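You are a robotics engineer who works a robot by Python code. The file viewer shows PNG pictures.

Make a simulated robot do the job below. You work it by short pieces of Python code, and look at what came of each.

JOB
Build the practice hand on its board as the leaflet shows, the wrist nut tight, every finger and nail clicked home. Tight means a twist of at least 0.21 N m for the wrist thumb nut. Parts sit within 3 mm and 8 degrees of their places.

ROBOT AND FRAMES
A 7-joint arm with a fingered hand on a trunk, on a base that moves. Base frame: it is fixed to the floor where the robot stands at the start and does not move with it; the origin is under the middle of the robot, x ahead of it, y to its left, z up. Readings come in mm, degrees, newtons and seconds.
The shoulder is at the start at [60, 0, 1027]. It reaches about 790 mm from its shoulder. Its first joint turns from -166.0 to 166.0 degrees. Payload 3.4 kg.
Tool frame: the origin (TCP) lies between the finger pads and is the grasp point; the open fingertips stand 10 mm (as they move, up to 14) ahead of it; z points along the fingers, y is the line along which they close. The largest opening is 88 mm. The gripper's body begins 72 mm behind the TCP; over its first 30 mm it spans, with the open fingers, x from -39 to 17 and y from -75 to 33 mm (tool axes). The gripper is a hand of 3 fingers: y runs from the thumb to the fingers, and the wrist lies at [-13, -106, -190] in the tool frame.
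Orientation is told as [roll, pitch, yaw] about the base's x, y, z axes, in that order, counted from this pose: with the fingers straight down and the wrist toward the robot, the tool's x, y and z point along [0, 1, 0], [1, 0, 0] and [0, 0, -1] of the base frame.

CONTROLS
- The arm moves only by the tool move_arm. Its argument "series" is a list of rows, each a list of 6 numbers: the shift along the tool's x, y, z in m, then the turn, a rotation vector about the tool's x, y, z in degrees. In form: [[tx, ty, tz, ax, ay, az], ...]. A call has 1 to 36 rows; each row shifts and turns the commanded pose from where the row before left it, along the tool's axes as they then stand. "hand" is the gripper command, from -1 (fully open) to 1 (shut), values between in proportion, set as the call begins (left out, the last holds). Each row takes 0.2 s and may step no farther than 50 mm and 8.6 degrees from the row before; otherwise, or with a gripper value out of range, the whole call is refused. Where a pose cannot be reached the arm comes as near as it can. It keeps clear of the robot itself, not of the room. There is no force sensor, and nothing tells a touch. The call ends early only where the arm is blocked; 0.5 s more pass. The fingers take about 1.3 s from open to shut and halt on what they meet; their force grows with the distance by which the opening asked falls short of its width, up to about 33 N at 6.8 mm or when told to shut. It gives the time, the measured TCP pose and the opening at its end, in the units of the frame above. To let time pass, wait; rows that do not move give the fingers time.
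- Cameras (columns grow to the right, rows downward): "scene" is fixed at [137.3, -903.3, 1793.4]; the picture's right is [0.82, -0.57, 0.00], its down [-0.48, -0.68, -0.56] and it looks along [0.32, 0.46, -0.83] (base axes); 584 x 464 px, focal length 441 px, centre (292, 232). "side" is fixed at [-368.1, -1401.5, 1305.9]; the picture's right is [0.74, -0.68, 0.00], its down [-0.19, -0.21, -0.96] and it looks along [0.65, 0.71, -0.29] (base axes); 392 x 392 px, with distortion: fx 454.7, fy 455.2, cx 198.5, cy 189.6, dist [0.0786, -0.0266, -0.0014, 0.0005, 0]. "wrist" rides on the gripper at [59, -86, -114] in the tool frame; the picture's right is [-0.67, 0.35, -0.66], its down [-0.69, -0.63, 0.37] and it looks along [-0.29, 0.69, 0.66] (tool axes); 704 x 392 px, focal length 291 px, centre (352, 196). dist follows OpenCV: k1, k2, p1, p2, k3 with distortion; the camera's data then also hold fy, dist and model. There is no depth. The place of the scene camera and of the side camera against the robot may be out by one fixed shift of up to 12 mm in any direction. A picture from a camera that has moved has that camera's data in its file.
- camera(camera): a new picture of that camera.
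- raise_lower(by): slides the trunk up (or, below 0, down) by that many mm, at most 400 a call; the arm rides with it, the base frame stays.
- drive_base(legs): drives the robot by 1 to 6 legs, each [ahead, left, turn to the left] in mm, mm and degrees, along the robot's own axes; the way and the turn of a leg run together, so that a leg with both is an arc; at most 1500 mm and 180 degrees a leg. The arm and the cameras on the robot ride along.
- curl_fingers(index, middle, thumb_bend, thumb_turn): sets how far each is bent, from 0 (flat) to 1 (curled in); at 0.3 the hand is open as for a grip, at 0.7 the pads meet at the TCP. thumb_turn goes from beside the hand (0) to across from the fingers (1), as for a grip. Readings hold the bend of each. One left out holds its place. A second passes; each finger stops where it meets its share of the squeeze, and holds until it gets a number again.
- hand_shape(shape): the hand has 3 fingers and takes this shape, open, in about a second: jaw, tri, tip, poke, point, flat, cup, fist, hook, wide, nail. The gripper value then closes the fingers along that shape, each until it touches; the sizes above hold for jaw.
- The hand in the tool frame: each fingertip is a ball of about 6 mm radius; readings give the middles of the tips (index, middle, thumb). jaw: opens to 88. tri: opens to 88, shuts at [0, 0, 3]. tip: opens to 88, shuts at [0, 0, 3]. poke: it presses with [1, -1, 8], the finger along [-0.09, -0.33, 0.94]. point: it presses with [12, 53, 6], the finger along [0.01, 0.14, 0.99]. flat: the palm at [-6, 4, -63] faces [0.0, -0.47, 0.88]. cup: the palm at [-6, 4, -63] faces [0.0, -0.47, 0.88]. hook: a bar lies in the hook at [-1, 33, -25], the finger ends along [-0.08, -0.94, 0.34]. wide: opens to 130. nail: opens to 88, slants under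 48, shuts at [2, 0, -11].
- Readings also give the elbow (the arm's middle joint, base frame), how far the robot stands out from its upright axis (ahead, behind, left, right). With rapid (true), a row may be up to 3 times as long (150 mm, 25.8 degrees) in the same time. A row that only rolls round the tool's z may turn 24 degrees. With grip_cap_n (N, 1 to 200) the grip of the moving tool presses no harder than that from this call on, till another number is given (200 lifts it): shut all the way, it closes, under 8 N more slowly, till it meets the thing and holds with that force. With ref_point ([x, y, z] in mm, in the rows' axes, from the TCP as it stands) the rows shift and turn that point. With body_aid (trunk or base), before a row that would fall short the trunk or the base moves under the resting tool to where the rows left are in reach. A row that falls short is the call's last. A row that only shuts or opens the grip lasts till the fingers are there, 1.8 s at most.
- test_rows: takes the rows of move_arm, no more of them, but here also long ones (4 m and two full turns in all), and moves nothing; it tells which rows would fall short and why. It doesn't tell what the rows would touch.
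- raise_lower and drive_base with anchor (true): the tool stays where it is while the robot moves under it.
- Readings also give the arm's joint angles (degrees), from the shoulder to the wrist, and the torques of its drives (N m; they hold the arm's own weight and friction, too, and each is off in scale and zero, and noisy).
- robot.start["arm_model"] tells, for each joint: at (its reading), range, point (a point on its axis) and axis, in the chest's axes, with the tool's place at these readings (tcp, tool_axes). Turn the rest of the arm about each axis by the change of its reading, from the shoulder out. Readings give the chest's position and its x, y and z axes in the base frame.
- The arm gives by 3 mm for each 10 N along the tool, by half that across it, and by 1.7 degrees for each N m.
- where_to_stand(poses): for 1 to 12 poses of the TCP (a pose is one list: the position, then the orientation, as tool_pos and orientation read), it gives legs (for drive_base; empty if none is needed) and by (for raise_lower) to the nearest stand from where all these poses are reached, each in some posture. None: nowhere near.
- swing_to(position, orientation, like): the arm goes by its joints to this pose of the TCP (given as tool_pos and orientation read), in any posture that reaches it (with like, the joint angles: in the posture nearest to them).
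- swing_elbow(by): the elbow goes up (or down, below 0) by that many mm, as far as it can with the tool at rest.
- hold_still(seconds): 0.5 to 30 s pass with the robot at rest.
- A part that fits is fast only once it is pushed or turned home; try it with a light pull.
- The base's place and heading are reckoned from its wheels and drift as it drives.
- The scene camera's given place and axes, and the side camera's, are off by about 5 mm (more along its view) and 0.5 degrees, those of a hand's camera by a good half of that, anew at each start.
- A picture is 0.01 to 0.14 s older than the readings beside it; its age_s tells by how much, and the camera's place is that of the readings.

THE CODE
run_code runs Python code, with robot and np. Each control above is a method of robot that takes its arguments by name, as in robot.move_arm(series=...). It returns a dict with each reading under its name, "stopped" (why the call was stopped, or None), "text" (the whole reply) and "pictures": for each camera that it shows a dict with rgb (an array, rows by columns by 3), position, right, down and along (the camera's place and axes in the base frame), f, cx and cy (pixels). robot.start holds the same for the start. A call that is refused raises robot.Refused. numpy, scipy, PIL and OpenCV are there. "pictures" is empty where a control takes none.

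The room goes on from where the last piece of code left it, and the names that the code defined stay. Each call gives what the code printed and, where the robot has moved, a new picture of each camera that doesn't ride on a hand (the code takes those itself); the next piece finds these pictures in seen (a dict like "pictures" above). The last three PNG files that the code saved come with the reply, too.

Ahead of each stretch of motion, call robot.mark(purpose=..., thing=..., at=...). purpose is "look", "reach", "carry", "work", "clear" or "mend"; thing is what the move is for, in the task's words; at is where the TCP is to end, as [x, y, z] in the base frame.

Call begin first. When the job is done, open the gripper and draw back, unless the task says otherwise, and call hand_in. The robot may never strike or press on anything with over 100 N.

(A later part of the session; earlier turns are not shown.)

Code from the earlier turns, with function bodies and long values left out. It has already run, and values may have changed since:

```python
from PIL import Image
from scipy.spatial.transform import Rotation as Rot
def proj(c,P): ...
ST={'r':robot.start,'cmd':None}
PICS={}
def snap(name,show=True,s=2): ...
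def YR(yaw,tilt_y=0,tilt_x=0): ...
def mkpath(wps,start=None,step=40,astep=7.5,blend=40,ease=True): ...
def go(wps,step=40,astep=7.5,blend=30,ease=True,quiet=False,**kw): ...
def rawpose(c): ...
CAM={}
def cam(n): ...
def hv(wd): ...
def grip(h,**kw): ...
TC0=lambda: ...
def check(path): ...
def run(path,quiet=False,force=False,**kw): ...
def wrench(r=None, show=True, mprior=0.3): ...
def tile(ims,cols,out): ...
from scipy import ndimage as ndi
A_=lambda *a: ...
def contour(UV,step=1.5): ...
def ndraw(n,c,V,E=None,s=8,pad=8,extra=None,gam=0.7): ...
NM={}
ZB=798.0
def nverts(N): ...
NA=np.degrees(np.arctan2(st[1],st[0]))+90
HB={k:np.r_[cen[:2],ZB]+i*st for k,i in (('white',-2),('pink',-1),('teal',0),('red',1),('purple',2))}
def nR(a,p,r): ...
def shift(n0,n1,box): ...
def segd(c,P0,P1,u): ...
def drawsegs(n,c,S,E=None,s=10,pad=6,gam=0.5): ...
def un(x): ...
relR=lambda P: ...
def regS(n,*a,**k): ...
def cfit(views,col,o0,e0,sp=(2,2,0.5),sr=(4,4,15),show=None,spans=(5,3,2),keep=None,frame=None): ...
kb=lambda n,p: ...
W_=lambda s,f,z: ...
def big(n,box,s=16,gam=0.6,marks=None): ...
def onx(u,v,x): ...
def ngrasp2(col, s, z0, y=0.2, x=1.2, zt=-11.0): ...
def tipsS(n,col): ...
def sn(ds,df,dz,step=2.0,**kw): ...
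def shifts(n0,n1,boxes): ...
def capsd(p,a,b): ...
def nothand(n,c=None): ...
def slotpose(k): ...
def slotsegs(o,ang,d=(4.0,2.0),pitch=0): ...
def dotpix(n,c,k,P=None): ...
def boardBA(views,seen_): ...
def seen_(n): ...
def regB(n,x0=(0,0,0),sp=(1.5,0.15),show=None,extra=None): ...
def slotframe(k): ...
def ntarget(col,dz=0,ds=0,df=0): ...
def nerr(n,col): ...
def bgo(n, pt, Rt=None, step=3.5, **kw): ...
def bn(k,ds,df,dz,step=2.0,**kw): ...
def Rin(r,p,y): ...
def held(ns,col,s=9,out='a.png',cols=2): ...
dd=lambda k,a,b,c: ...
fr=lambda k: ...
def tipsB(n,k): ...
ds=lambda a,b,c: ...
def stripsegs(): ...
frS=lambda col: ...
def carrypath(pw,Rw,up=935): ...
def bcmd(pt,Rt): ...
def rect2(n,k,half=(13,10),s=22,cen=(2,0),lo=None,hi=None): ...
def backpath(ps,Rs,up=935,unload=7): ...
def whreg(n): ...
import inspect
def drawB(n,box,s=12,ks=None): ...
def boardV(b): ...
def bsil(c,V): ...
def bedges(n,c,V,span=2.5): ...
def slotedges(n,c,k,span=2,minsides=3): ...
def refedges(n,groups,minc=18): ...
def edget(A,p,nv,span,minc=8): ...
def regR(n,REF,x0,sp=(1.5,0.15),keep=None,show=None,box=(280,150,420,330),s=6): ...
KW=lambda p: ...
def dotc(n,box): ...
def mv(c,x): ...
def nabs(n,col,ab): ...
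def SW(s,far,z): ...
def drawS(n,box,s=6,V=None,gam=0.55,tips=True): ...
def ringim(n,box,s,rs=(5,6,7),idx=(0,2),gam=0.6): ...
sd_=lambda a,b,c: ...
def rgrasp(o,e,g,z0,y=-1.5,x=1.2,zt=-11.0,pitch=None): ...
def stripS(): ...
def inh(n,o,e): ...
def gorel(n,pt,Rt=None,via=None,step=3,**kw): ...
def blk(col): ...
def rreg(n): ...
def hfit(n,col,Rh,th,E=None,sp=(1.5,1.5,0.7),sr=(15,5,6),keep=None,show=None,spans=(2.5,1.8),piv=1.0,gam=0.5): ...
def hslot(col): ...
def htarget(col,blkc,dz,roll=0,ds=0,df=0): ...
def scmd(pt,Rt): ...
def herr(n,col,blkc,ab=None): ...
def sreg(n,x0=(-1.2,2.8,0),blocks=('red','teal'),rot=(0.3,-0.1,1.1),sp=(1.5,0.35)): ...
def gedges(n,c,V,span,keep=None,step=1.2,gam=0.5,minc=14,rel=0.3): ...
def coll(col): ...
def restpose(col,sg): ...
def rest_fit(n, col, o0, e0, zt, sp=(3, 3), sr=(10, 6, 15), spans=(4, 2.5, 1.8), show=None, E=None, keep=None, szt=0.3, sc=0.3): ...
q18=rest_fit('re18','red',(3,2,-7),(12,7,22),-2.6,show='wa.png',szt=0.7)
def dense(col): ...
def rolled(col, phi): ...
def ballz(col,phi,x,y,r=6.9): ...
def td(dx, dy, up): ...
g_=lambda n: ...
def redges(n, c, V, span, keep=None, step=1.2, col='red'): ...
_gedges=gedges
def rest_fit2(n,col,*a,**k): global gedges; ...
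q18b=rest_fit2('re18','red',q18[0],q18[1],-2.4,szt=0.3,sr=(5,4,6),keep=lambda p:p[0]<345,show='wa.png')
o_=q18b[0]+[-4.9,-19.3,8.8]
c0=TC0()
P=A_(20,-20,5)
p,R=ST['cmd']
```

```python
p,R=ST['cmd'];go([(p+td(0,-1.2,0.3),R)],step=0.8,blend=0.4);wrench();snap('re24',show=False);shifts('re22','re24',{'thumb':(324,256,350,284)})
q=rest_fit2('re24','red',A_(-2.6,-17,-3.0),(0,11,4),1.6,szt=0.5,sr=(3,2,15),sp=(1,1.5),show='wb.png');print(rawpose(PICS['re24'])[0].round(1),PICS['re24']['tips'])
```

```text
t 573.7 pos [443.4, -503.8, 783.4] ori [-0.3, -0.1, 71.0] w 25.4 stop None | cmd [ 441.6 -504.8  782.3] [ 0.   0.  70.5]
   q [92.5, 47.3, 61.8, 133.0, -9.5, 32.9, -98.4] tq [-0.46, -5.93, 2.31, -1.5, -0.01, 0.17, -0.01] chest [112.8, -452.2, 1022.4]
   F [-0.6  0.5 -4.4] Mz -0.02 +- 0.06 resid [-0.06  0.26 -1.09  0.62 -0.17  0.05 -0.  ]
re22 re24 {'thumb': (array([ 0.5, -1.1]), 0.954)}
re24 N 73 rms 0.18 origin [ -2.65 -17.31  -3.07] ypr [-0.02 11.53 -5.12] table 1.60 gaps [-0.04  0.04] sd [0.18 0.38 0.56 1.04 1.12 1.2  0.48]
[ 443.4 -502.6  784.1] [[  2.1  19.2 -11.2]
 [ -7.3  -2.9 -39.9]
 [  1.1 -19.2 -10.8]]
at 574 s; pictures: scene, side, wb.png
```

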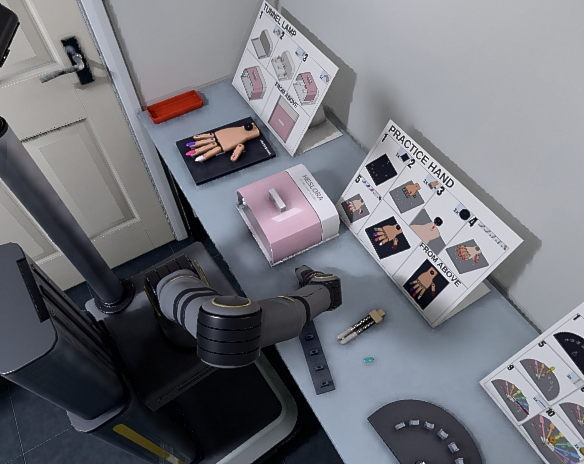

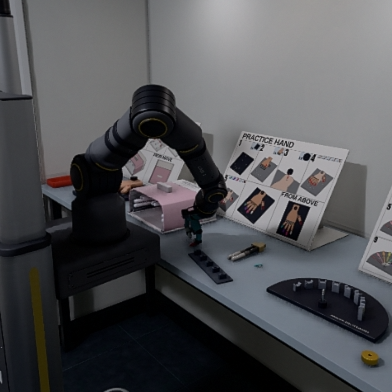

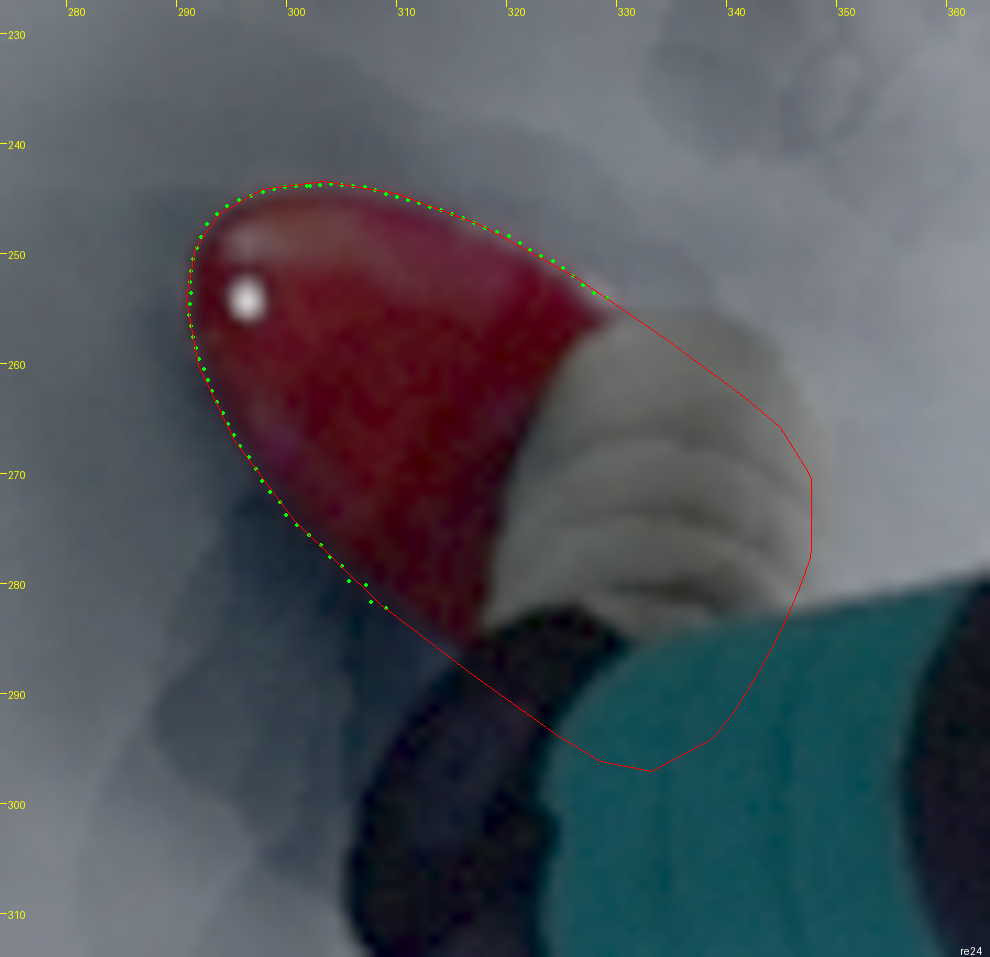

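```python
p,R=ST['cmd'];go([(p+td(0,0.8,0.6),R),(p+td(0,0.9,2.0),R),(p+td(0,0.9,4.5),R)],step=1.2,blend=0.6);wrench();snap('re25',show=False)
q25=rest_fit2('re25','red',A_(-2.6,-18,1.0),(0,11.5,0),5.6,szt=0.6,sr=(3,2,15),sp=(1,1.5),show='wb.png',spans=(6,4,2.5,2));print(rawpose(PICS['re25'])[0].round(1),PICS['re25']['tips'])
```

```text
t 575.6 pos [443.8, -503.0, 787.7] ori [-0.3, -0.2, 71.0] w 25.9 stop None | cmd [ 441.9 -504.   786.8] [ 0.   0.  70.5]
   q [93.0, 47.0, 62.6, 132.9, -9.1, 33.5, -98.4] tq [-0.09, -5.72, 3.21, -2.33, 0.2, 0.2, -0.05] chest [112.9, -452.2, 1022.3]
   F [-0.4 -0.5  0.5] Mz 0.04 +- 0.06 resid [ 0.31  0.42 -0.22 -0.14  0.03  0.08 -0.04]
re25 N 79 rms 0.18 origin [ -1.37 -17.87   0.8 ] ypr [  1.13  11.   -12.02] table 5.63 gaps [ 0.05 -0.05] sd [0.19 0.38 0.64 0.89 1.16 1.74 0.58]
[ 443.9 -503.2  788.2] [[  2.1  19.2 -11.2]
 [ -7.3  -2.9 -39.9]
 [  1.9 -20.2 -11.2]]
at 576 s; pictures: scene, side, wb.png
```

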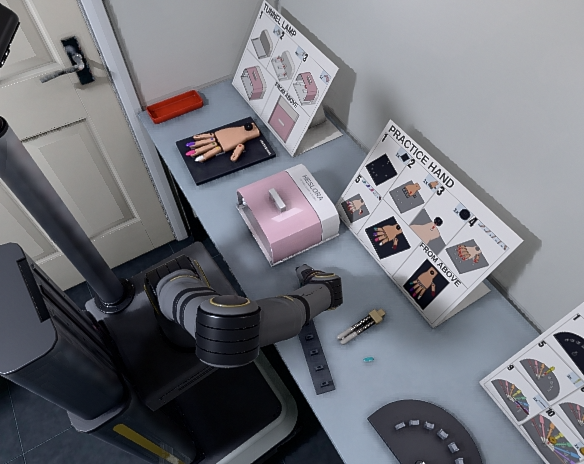

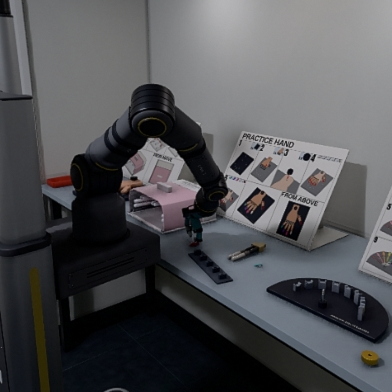

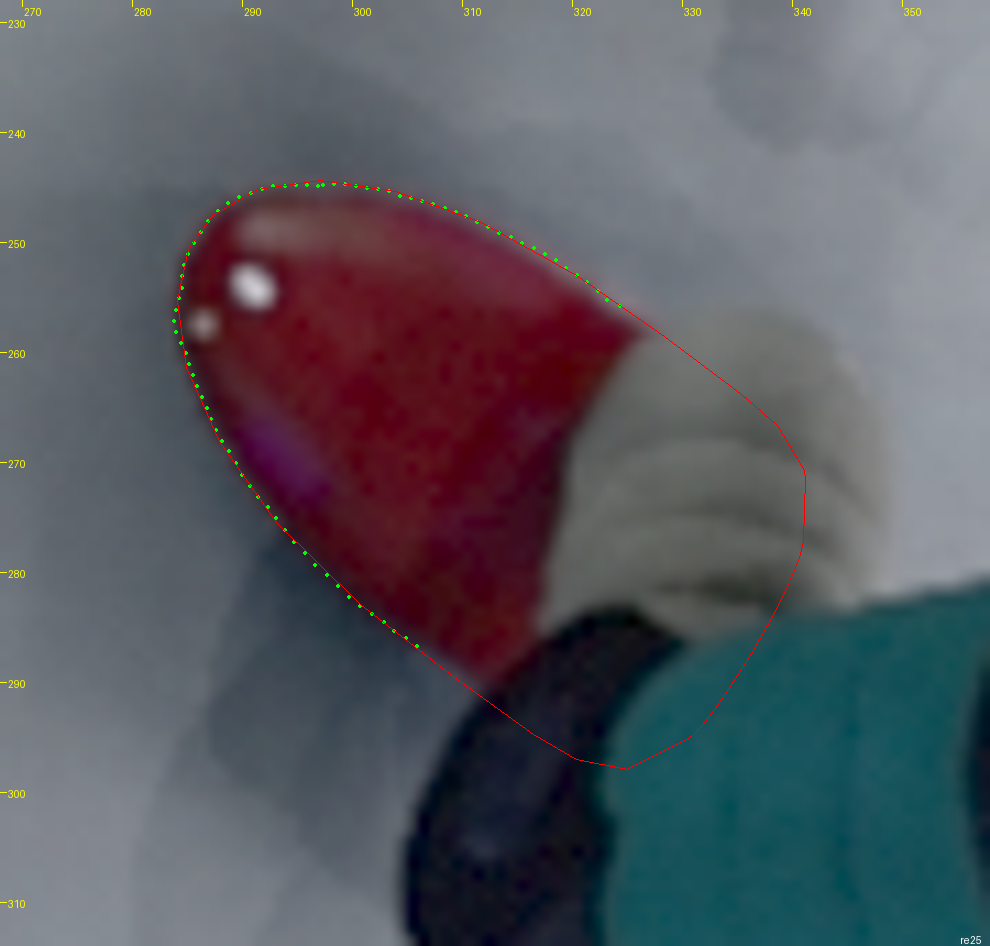

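```python
def hfit2(n,col,*a,**k):
    global gedges
    def both(n,c,V,span,keep=None):
        return redges(n,c,V,span,keep,col=col)
    gedges=both
    try: return hfit(n,col,*a,**k)
    finally: gedges=_gedges
H0=(Rin(-27.5,1.2,-0.9),A_(0.35,-1.78,-8.55))
for n in ('re11','re12'):
    for nm,ft,kp in (('chroma',hfit2,lambda p:p[0]<352),('outer',hfit,None)):
        ab=ft(n,'red',*H0,sr=(5,3,3),sp=(1.5,1.5,0.5),keep=kp,show=('wa.png' if nm=='outer' else 'wb.png') if n=='re12' else None);print(nm,end=' ');herr(n,'red','purple',ab)
snap('re26',show=False);shifts('re25','re26',{'tip':(280,240,320,290)})
```

```text
re11 N 80 rms 0.24 origin [ 1.71 -2.09 -8.34] rpy [-29.45   0.88  -0.55] sd [0.22 0.15 0.49 2.57 2.52 0.98]
chroma re11 root [ 1.85  1.66 14.88] tab end [ 1.86  2.19 10.92] rpy [-7.55 -0.19 -0.18] tips [[3.9, 12.6, 13.3], [1.0, -8.3, 22.4]]
re11 N 101 rms 0.62 origin [ 0.44 -3.47 -9.43] rpy [-30.38   6.78  -9.14] sd [0.25 0.16 0.91 3.31 3.41 0.9 ]
outer re11 root [ 0.55  0.79 16.38] tab end [-0.09  1.31 12.47] rpy [-8.32  8.49 -5.93] tips [[3.9, 12.6, 13.3], [1.0, -8.3, 22.4]]
re12 N 80 rms 0.46 origin [ 3.21 -1.94 -8.13] rpy [-35.06  -8.51   4.75] sd [0.36 0.18 0.48 3.82 2.7  1.47]
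chroma re12 root [3.09 0.06 5.22] tab end [3.84 0.93 1.38] rpy [-12.8  -10.87   1.2 ] tips [[3.6, 11.0, 3.8], [0.7, -9.9, 12.9]]
re12 N 106 rms 0.51 origin [ 0.64 -2.32 -8.66] rpy [-29.96   1.22  -3.  ] sd [0.17 0.12 0.51 2.25 1.2  0.57]
outer re12 root [ 0.5  -0.09  5.79] tab end [0.41 0.46 1.83] rpy [-7.89  1.05 -2.31] tips [[3.6, 11.0, 3.8], [0.7, -9.9, 12.9]]
re25 re26 {'tip': (array([-0., -0.]), 0.999)}
at 576 s; pictures: wb.png, wa.png
```

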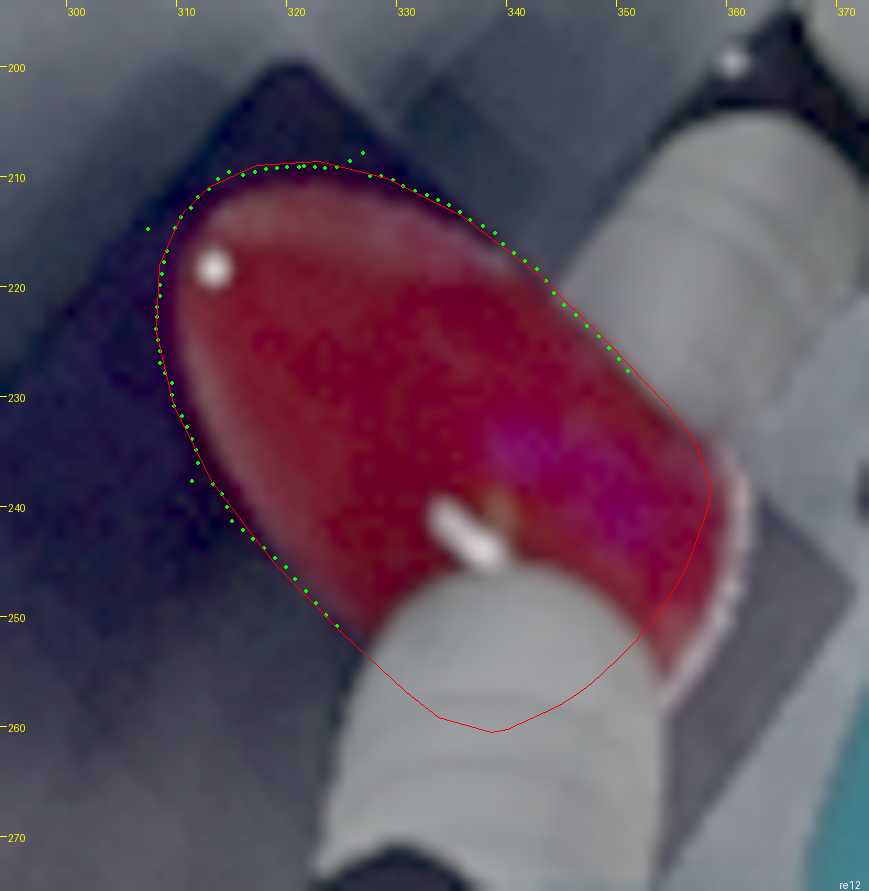

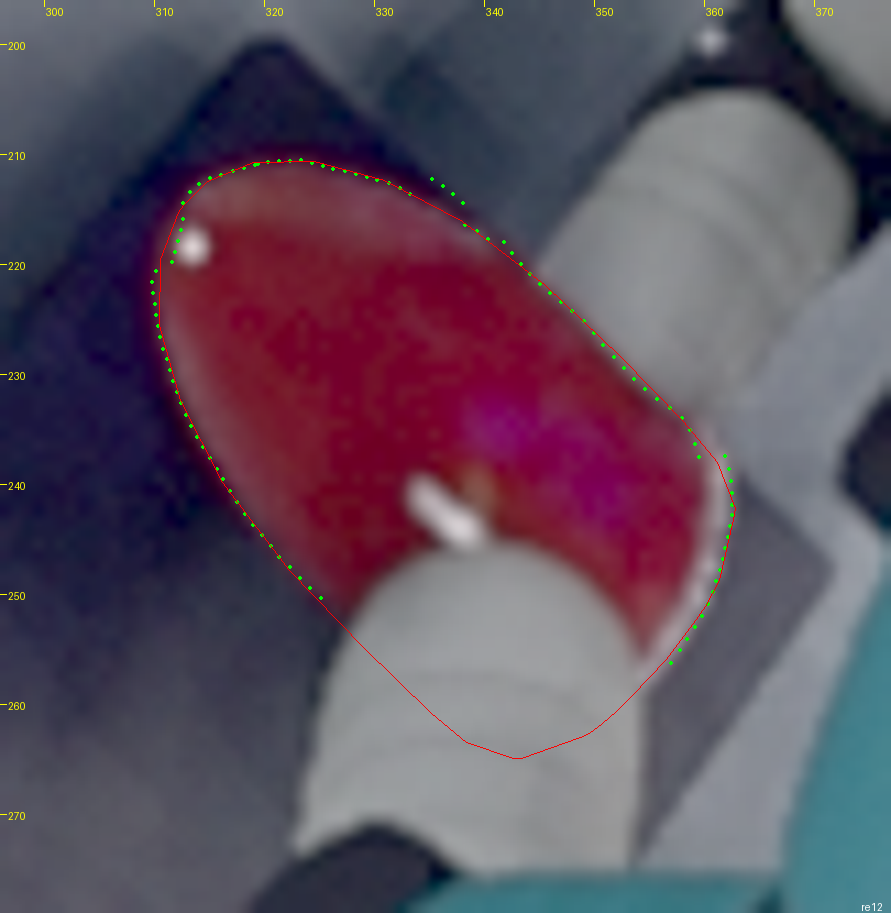

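```python
import types
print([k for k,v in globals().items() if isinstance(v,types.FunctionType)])
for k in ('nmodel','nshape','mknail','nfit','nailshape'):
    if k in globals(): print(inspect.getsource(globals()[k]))
oR=np.r_[HB['red'][:2],ZB];ims=[]
for n in ['rd0','rd1','rd2','rd3','tl0','tl1']:
    try:
        V=nverts(NM['red'][0])@nR(NA,0,0).T+oR;im=ndraw(n,cam(n),V,None,7,pad=8,gam=0.55);ims.append(im);print(n,n in CAM,cam(n)['position'].round(0))
    except Exception as e: print(n,e)
tile(ims,3,'wa.png')
```

```text
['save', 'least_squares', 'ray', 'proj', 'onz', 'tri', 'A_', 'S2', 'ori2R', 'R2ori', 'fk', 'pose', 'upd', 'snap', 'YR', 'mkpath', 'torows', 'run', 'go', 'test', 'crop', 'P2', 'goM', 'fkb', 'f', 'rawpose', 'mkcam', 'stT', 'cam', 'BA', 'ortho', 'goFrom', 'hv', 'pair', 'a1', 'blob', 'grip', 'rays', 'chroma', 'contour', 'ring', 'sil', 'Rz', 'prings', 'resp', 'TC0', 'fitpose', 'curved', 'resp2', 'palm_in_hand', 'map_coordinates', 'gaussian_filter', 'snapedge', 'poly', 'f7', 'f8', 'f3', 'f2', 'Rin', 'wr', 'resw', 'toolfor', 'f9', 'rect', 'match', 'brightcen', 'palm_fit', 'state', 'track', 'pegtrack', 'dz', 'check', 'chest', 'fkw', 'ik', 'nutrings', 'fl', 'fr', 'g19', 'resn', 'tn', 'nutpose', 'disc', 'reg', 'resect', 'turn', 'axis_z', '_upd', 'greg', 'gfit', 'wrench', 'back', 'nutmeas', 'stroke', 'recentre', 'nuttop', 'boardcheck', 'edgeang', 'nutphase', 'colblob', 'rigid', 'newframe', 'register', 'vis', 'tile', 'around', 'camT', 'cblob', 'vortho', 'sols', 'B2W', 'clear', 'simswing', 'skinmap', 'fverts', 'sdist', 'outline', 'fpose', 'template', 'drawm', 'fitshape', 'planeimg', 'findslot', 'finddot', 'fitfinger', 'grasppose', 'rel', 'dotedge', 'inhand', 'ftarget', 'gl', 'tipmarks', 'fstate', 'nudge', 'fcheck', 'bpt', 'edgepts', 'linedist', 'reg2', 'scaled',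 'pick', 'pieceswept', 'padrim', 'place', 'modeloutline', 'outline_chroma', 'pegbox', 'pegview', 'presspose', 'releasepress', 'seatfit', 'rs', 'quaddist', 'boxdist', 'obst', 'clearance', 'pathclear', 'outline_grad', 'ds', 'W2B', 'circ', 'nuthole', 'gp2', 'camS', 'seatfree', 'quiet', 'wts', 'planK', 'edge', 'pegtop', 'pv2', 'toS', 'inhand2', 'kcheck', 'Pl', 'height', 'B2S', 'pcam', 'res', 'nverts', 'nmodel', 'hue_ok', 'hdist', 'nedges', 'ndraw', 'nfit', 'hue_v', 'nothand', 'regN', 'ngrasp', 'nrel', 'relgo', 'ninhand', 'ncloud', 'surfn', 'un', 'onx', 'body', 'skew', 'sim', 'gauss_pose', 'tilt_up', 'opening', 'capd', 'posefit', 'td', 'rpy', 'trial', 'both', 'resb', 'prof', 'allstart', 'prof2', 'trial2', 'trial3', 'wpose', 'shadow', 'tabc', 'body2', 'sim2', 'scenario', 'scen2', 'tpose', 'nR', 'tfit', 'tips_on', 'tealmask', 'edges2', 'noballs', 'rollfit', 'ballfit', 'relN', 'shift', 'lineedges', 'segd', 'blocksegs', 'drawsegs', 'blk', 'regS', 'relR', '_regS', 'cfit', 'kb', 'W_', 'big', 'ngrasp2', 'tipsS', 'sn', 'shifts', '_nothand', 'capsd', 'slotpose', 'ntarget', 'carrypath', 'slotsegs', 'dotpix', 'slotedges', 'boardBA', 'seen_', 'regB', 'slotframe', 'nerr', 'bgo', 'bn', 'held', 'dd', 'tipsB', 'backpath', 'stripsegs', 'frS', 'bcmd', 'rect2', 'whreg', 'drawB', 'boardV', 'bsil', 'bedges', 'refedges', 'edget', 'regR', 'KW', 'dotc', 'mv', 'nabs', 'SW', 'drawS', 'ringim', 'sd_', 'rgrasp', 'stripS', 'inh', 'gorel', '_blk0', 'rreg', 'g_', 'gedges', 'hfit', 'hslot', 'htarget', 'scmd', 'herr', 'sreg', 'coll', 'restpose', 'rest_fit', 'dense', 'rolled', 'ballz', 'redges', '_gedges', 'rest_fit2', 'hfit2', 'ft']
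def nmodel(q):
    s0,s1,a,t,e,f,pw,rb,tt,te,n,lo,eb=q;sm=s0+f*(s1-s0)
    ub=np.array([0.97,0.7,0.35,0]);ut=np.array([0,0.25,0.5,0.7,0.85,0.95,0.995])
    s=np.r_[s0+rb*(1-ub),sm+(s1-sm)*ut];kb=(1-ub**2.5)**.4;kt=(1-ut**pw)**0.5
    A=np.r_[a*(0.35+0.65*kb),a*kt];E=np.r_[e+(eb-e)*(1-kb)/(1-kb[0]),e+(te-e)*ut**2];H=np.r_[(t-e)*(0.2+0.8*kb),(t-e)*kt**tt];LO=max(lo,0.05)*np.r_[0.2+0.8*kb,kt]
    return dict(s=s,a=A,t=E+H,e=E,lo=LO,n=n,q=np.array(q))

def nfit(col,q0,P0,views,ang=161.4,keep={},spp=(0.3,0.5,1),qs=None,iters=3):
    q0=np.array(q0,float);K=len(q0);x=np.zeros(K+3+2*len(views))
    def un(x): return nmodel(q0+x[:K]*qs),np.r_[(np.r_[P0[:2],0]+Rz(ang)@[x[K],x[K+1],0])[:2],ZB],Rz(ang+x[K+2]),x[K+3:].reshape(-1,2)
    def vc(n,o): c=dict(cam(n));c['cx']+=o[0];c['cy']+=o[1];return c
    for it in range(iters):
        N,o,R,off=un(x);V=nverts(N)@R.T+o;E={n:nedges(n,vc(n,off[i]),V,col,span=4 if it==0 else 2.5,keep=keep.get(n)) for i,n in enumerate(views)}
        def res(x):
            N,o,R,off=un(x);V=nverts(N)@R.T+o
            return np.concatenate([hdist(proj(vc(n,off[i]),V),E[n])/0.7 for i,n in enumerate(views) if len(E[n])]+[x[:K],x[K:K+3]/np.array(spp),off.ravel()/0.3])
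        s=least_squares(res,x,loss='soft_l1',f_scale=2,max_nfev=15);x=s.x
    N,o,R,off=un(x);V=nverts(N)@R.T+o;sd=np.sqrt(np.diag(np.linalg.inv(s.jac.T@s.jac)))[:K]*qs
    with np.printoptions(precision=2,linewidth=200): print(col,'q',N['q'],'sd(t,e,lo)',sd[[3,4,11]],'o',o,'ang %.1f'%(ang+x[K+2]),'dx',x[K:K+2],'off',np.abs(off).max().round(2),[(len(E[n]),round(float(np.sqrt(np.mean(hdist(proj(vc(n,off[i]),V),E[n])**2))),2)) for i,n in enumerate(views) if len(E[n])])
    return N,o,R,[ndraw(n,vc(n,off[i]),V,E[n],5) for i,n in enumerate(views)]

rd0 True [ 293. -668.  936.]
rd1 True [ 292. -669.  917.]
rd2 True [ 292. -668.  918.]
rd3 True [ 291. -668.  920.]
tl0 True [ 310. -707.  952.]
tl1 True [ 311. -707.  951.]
at 576 s; pictures: wa.png
```

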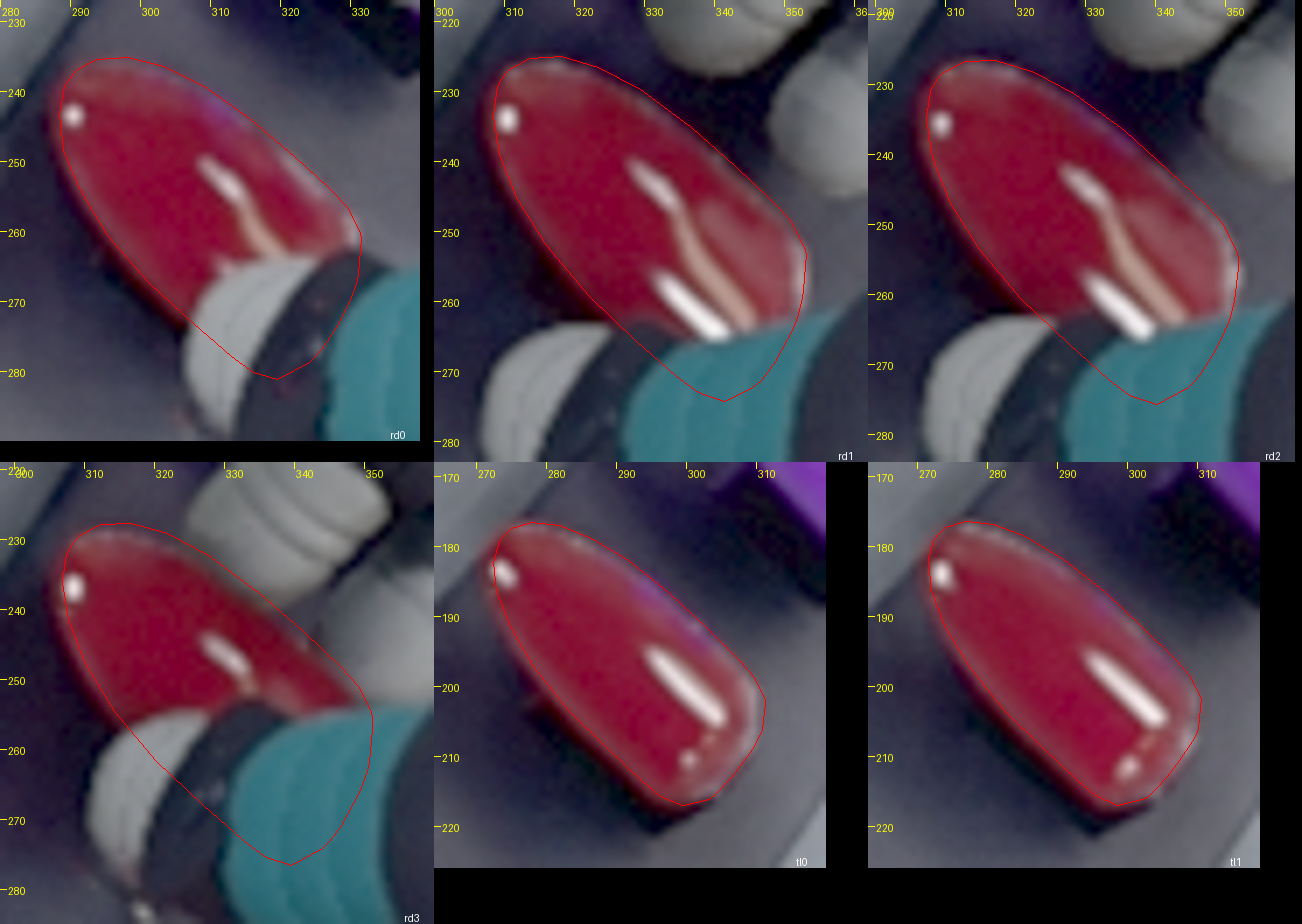

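```python
p,R=ST['cmd'];go([(p+td(0,0,-4.4),R),(p+td(0,4.8,-4.3),R),(p+td(0,4.6,-2.5),R),(p+td(0,4.4,2),R)],step=1.8,blend=0.9);wrench();snap('re27',show=False)
q27=rest_fit2('re27','red',A_(-1.4,-20,2.8),(2,9.5,15),7.6,szt=0.6,sr=(5,2,15),sp=(1.5,2.5),show='wb.png',spans=(7,4,2.5,2));print(rawpose(PICS['re27'])[0].round(1),PICS['re27']['tips'])
```

```text
t 577.8 pos [444.2, -497.9, 787.5] ori [-0.3, -0.2, 71.0] w 25.9 stop None | cmd [ 443.4 -499.8  788.8] [ 0.   0.  70.5]
   q [92.5, 46.7, 62.9, 133.4, -8.9, 32.9, -97.8] tq [0.07, -6.48, 3.65, -1.8, 0.27, 0.18, -0.01] chest [112.9, -452.2, 1022.3]
   F [-0.7 -0.1  1.6] Mz -0.02 +- 0.06 resid [ 0.47 -0.42  0.23  0.39  0.1   0.06 -0.  ]
re27 N 75 rms 0.20 origin [ -2.26 -18.58   2.74] ypr [ 5.72  9.3  19.1 ] table 7.54 gaps [ 0.09 -0.07] sd [0.23 0.38 0.67 1.38 1.37 0.83 0.59]
[ 444.4 -498.4  787.9] [[  2.1  19.2 -11.2]
 [ -7.3  -2.9 -39.9]
 [  1.  -20.2 -11. ]]
at 578 s; pictures: scene, side, wb.png
```

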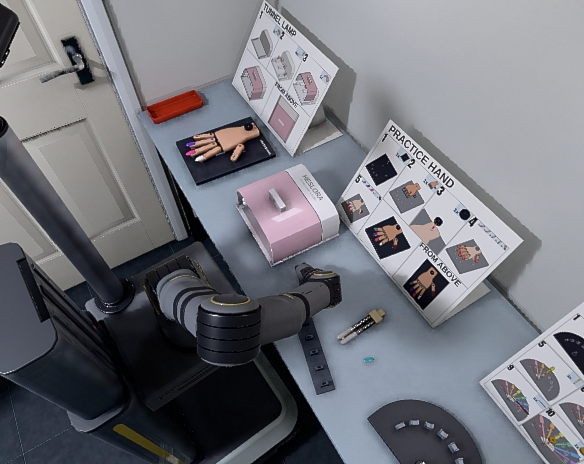

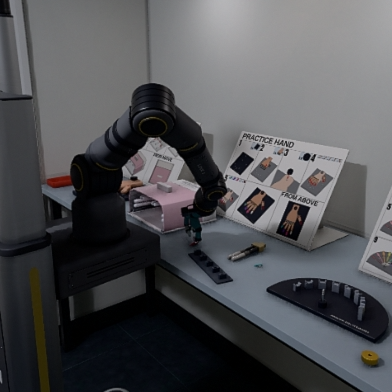

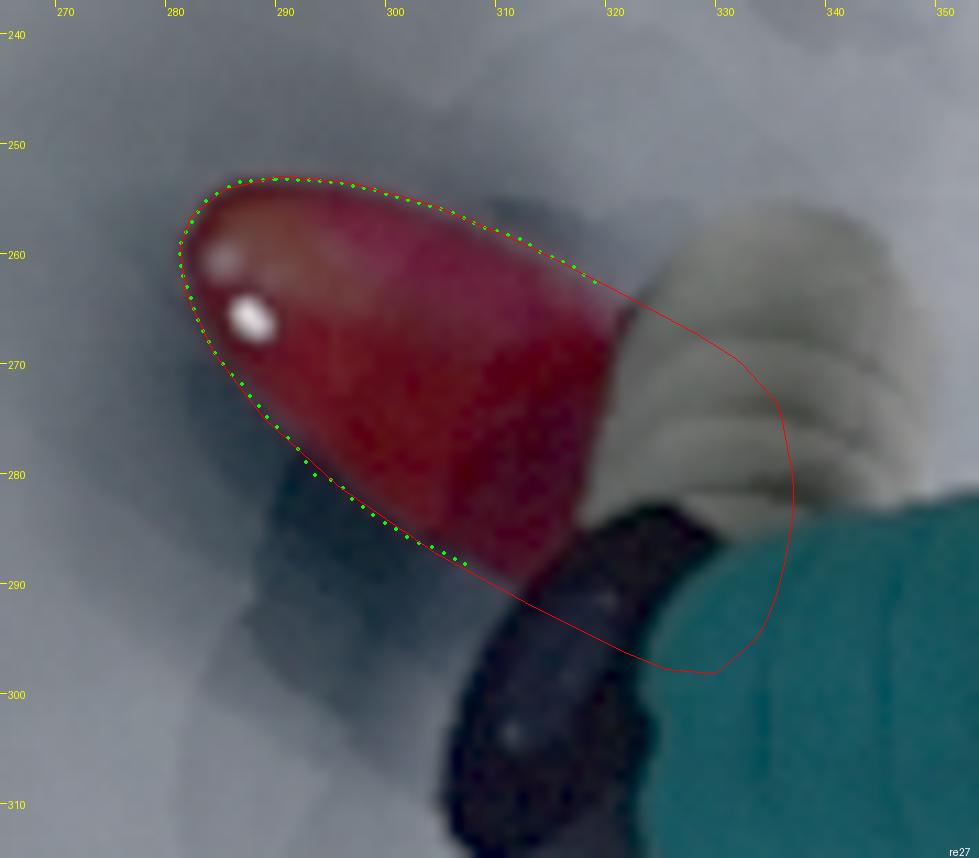

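```python
F_=np.diag([1,-1,-1.]);p,R=ST['cmd'];ow=p+R@(q27[0]+[0,0,0.3]);Rw=R@F_@nR(5.0,9.3,15.5)
Rg=R@F_@nR(5.0,9.3,11.0)@F_;th_=A_(2.8,1.0,-7.25);pg=ow-Rg@th_
robot.mark(purpose='reach',thing='red nail',at=[float(v) for v in pg.round(0)])
path=mkpath([(p+[0,0,2],R),(pg+[0,0,11],Rg),(pg+[0,0,5.2],Rg)],step=5,astep=3,blend=2.5);print(len(path),check(path),Rot.from_matrix(Rg@YR(0).T).as_euler('xyz',degrees=True))
run(path,hand=hv(17.5));wrench();snap('re28',show=False);print(PICS['re28']['tips'])
a28=hfit2('re28','red',Rin(4.5,0,0),th_+Rg.T@[0,0,-5.2],sr=(3,1.5,3),sp=(2,2,0.5),spans=(5,3,2),keep=lambda p:p[0]<340,show='wa.png');print(th_+Rg.T@[0,0,-5.2],rawpose(PICS['re28'])[0]-ST['cmd'][0])
```

```text
8 (True, 'every row is in reach\nfingertips at the last pose, as now bent (base frame): [[445.0, -499.0, 791.0], [445.0, -515.0, 825.0], [437.0, -536.0, 800.0]]') [-9.3 11.  75.5]
t 579.8 pos [442.6, -520.0, 784.1] ori [-9.4, 11.2, 75.7] w 17.8 stop None | cmd [ 442.6 -521.2  784.6] [-9.3 11.  75.5]
   q [91.6, 37.7, 63.7, 138.6, -14.9, 24.4, -99.0] tq [0.12, -5.59, 2.86, -2.21, 0.12, -0.06, -0.03] chest [112.9, -452.2, 1022.3]
   F [-0.3 -0.   0.4] Mz -0.03 +- 0.05 resid [ 0.52 -0.21  0.12  0.38  0.06 -0.05 -0.  ]
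[[  2.6  15.   -9.7]
 [ -7.3  -2.9 -39.9]
 [  1.5 -15.4 -12. ]]
re28 N 75 rms 0.24 origin [ 3.73  2.61 -2.26] rpy [5.87 0.41 1.8 ] sd [0.22 0.46 0.49 0.71 1.33 1.62]
[ 3.6  2.  -2.2] [1.2 1.1 0.4]
at 580 s; pictures: scene, side, wa.png
```

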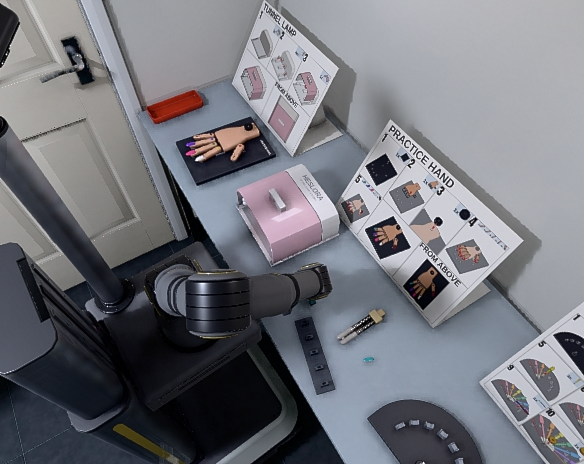

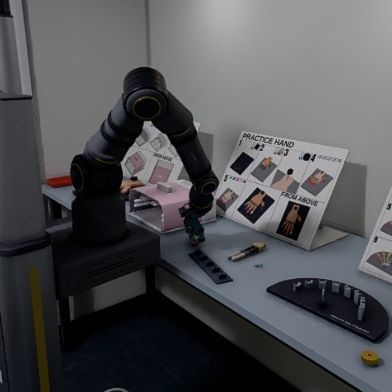

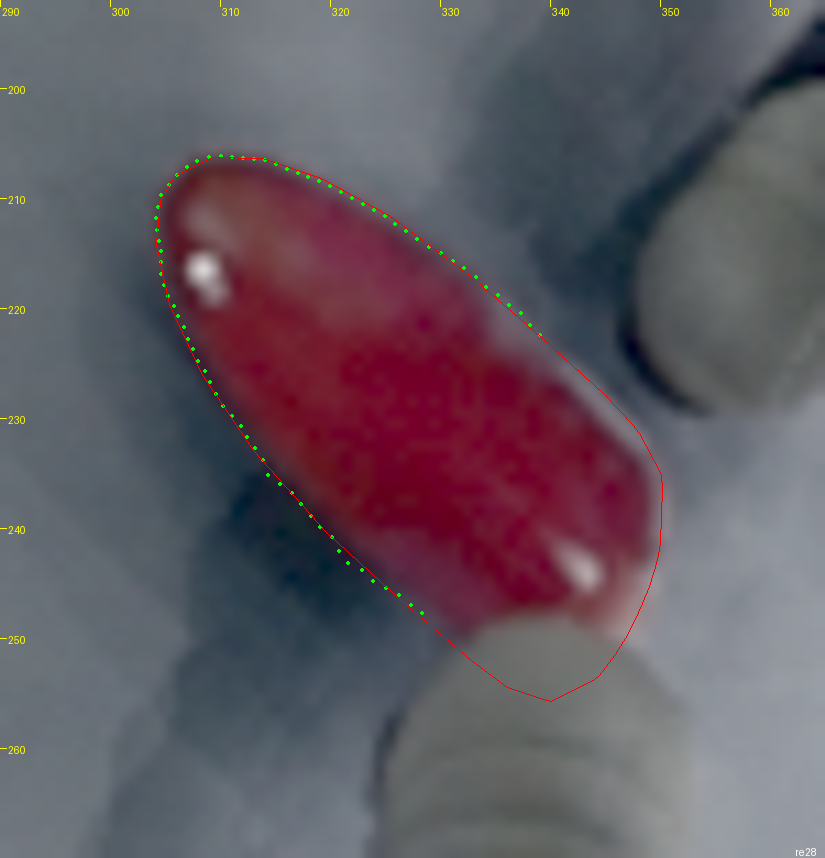

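```python
p,R=ST['cmd'];go([(p+td(0.2,1.6,-1),R),(p+td(0.2,1.6,-4.6),R)],step=1.8,blend=0.9);wrench();snap('re29',show=False);print(PICS['re29']['tips'])
a29=hfit2('re29','red',a28[0],a28[1]+R.T@td(-0.2,-1.6,4.6),sr=(3,1.5,3),sp=(2,2,0.5),spans=(5,3,2),keep=lambda p:p[0]<345,show='wa.png');print(a28[1]+R.T@td(-0.2,-1.6,4.6),rawpose(PICS['re29'])[0]-ST['cmd'][0]);shifts('re28','re29',{'idx':(356,203,378,225),'thumb':(326,256,350,272)})
```

```text
t 581.3 pos [444.3, -516.8, 779.2] ori [-9.4, 11.2, 75.7] w 17.8 stop None | cmd [ 442.8 -519.7  780. ] [-9.3 11.  75.5]
   q [89.9, 38.1, 62.3, 138.6, -15.3, 23.3, -98.5] tq [-0.37, -5.11, 2.64, -2.52, 0.07, 0.01, -0.04] chest [112.9, -452.2, 1022.3]
   F [ 0.1  0.1 -0.6] Mz 0.01 +- 0.05 resid [ 0.03  0.39 -0.09 -0.    0.01  0.02 -0.01]
[[  2.6  15.   -9.7]
 [ -7.3  -2.9 -39.9]
 [  1.5 -15.4 -12. ]]
re29 N 77 rms 0.25 origin [ 3.26 -1.47 -6.51] rpy [6.03 0.5  1.72] sd [0.23 0.47 0.49 0.68 1.24 1.57]
[ 2.9  0.2 -6.4] [ 1.8  2.5 -0.1]
re28 re29 {'idx': (array([ 0.6, -0.7]), 0.984), 'thumb': (array([0.7, 0.5]), 0.989)}
at 581 s; pictures: scene, side, wa.png
```

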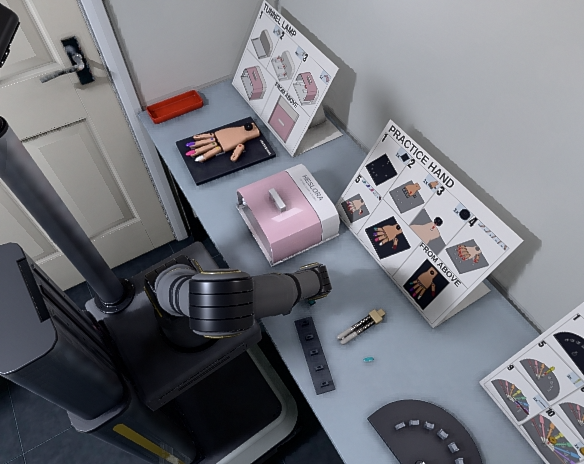

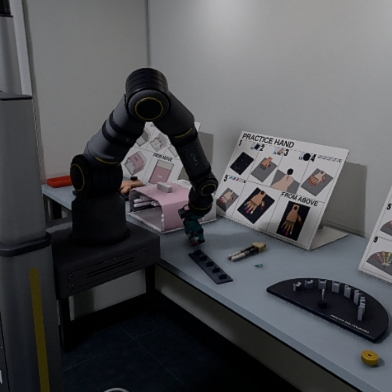

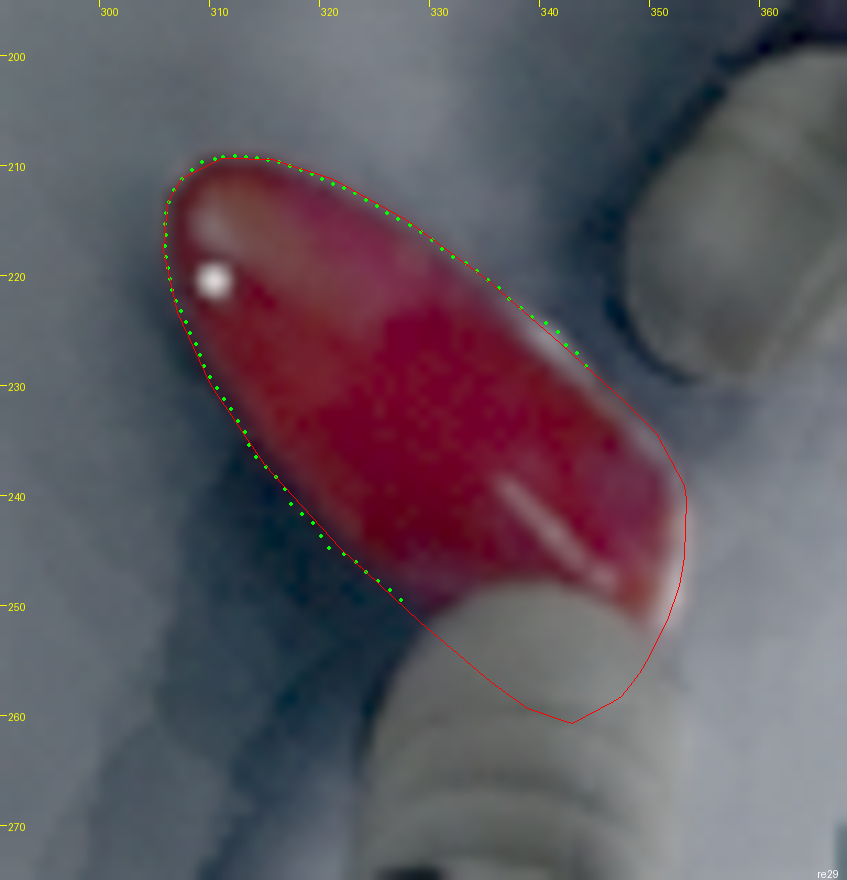

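```python
p,R=ST['cmd'];go([(p+td(0,-1.8,-0.2),R),(p+td(0,-2.0,-1.3),R)],step=1.2,blend=0.6);wrench();snap('re30',show=False);print(PICS['re30']['tips'])
a30=hfit2('re30','red',a29[0],a29[1]+R.T@td(0,2,1.3),sr=(3,1.5,3),sp=(2,2,0.5),spans=(5,3,2),keep=lambda p:p[0]<348,show='wa.png');print(a29[1]+R.T@td(0,2,1.3),rawpose(PICS['re30'])[0]-ST['cmd'][0]);shifts('re29','re30',{'idx':(356,203,378,225),'thumb':(326,256,350,272)})
```

```text
t 582.4 pos [444.6, -520.3, 780.4] ori [-9.5, 11.2, 75.7] w 17.8 stop None | cmd [ 442.3 -521.6  778.7] [-9.3 11.  75.5]
   q [90.3, 38.3, 62.2, 138.5, -15.5, 23.5, -98.9] tq [-0.14, -5.24, 2.42, -1.65, 0.07, 0.16, 0.01] chest [112.9, -452.2, 1022.4]
   F [-0.9  0.4 -1.9] Mz -0.03 +- 0.05 resid [ 0.26  0.28 -0.32  0.85  0.01  0.17  0.04]
[[  2.4  13.9 -11.2]
 [ -7.3  -2.9 -39.9]
 [  1.5 -15.4 -12. ]]
re30 N 77 rms 0.39 origin [ 3.27  0.54 -8.18] rpy [5.93 0.68 1.79] sd [0.24 0.49 0.48 0.71 1.24 1.6 ]
[ 3.   0.2 -8.1] [2.5 1.7 1.2]
re29 re30 {'idx': (array([ 0.2, -0.1]), 0.994), 'thumb': (array([-0.1,  0.1]), 0.992)}
at 582 s; pictures: scene, side, wa.png
```

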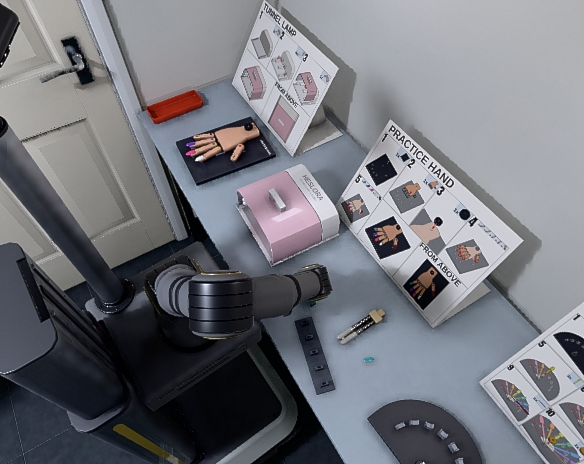

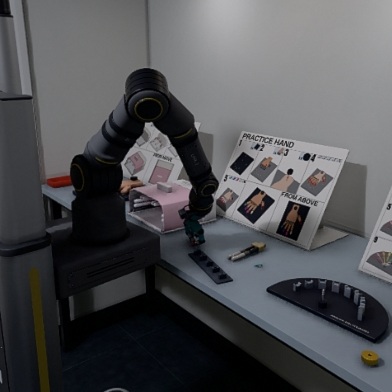

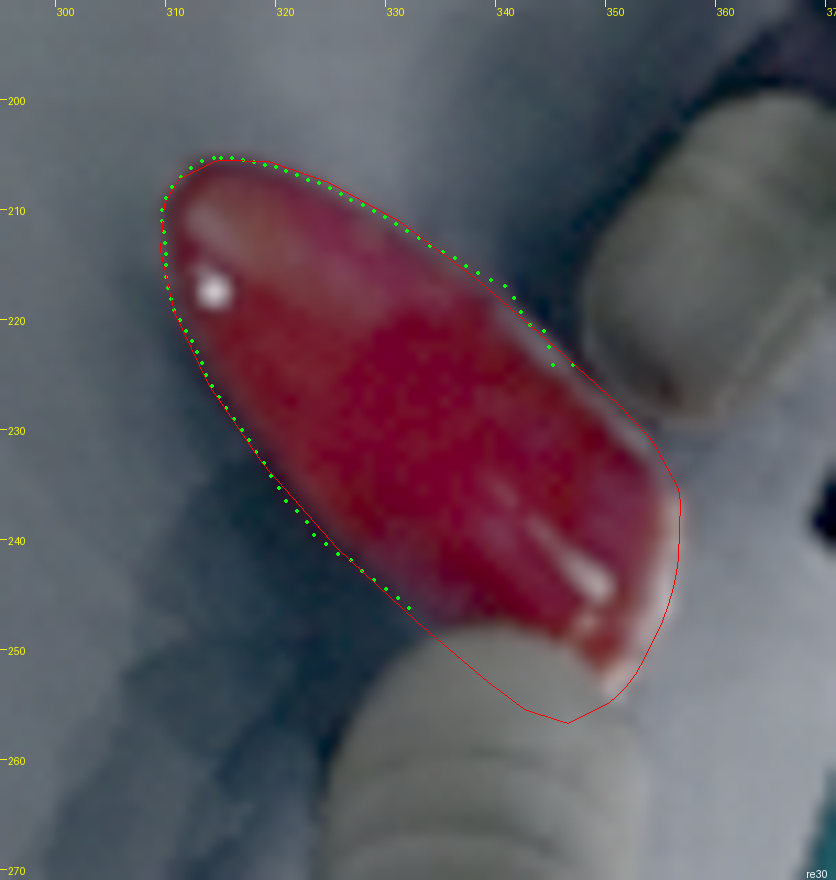

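```python
p,R=ST['cmd'];pi_=A_(2.4,14.3,-10.6);Rn=R@F_@nR(1.2,0,3.0)@F_;pn=p+R@pi_-Rn@pi_+[0,0,0.3]
go([(pn,Rn)],step=1.5,astep=1.5,blend=0.7);wrench();snap('re31',show=False)
a31=hfit2('re31','red',Rin(3,0.5,0.6),A_(3.2,0.5,-7.2),sr=(3,1.5,3),sp=(2,2,0.5),spans=(5,3,2),keep=lambda p:p[0]<345)
grip(1,grip_cap_n=3);wrench();snap('re32',show=False)
a32=hfit2('re32','red',*a31,sr=(12,3,5),sp=(2,2,0.6),spans=(6,4,3,2),keep=lambda p:p[0]<342,show='wa.png')
g_=lambda n:Image.fromarray((255*(PICS[n]['rgb'][190:290,295:385]/255.)**0.55).astype(np.uint8)).resize((630,700),Image.BICUBIC)
tile([g_('re31'),g_('re32')],2,'wb.png')
```

```text
t 583.6 pos [443.7, -518.8, 780.8] ori [-9.4, 14.1, 76.3] w 17.8 stop None | cmd [ 442.4 -521.9  779.9] [-9.2 14.2 76.2]
   q [87.4, 35.1, 61.6, 139.1, -15.9, 22.7, -96.6] tq [-0.34, -5.44, 2.3, -1.9, -0.03, 0.02, 0.01] chest [112.8, -452.0, 1022.4]
   F [-0.3  0.3 -2.6] Mz -0.04 +- 0.04 resid [ 0.06 -0.08 -0.2   0.76 -0.07  0.04  0.04]
re31 N 76 rms 0.28 origin [ 3.13  0.09 -7.24] rpy [3.53 0.29 0.3 ] sd [0.22 0.44 0.48 0.72 1.27 1.53]
t 584.8 pos [443.9, -519.3, 780.5] ori [-9.4, 14.2, 76.3] w 10.0 stop None | cmd [ 442.4 -521.9  779.9] [-9.2 14.2 76.2]
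   q [87.2, 35.1, 61.4, 139.0, -16.0, 22.6, -96.5] tq [-0.33, -5.03, 2.11, -2.6, 0.02, -0.05, -0.03] chest [112.9, -452.1, 1022.4]
   tips [[2.5, 9.9, -9.9], [-6.9, -2.4, -44.8], [2.2, -13.0, -11.8]] bend [0.74, 0.96, 0.5, 1.0]
   F [ 0.3 -0.1 -2.3] Mz -0.01 +- 0.04 resid [ 0.07  0.36 -0.38  0.07 -0.02 -0.03  0.  ]
re32 N 77 rms 0.31 origin [ 3.17 -4.41 -7.45] rpy [-20.01  -1.77  -4.07] sd [0.3  0.52 0.59 1.87 2.72 2.05]
at 585 s; pictures: scene, side, wa.png, wb.png
```

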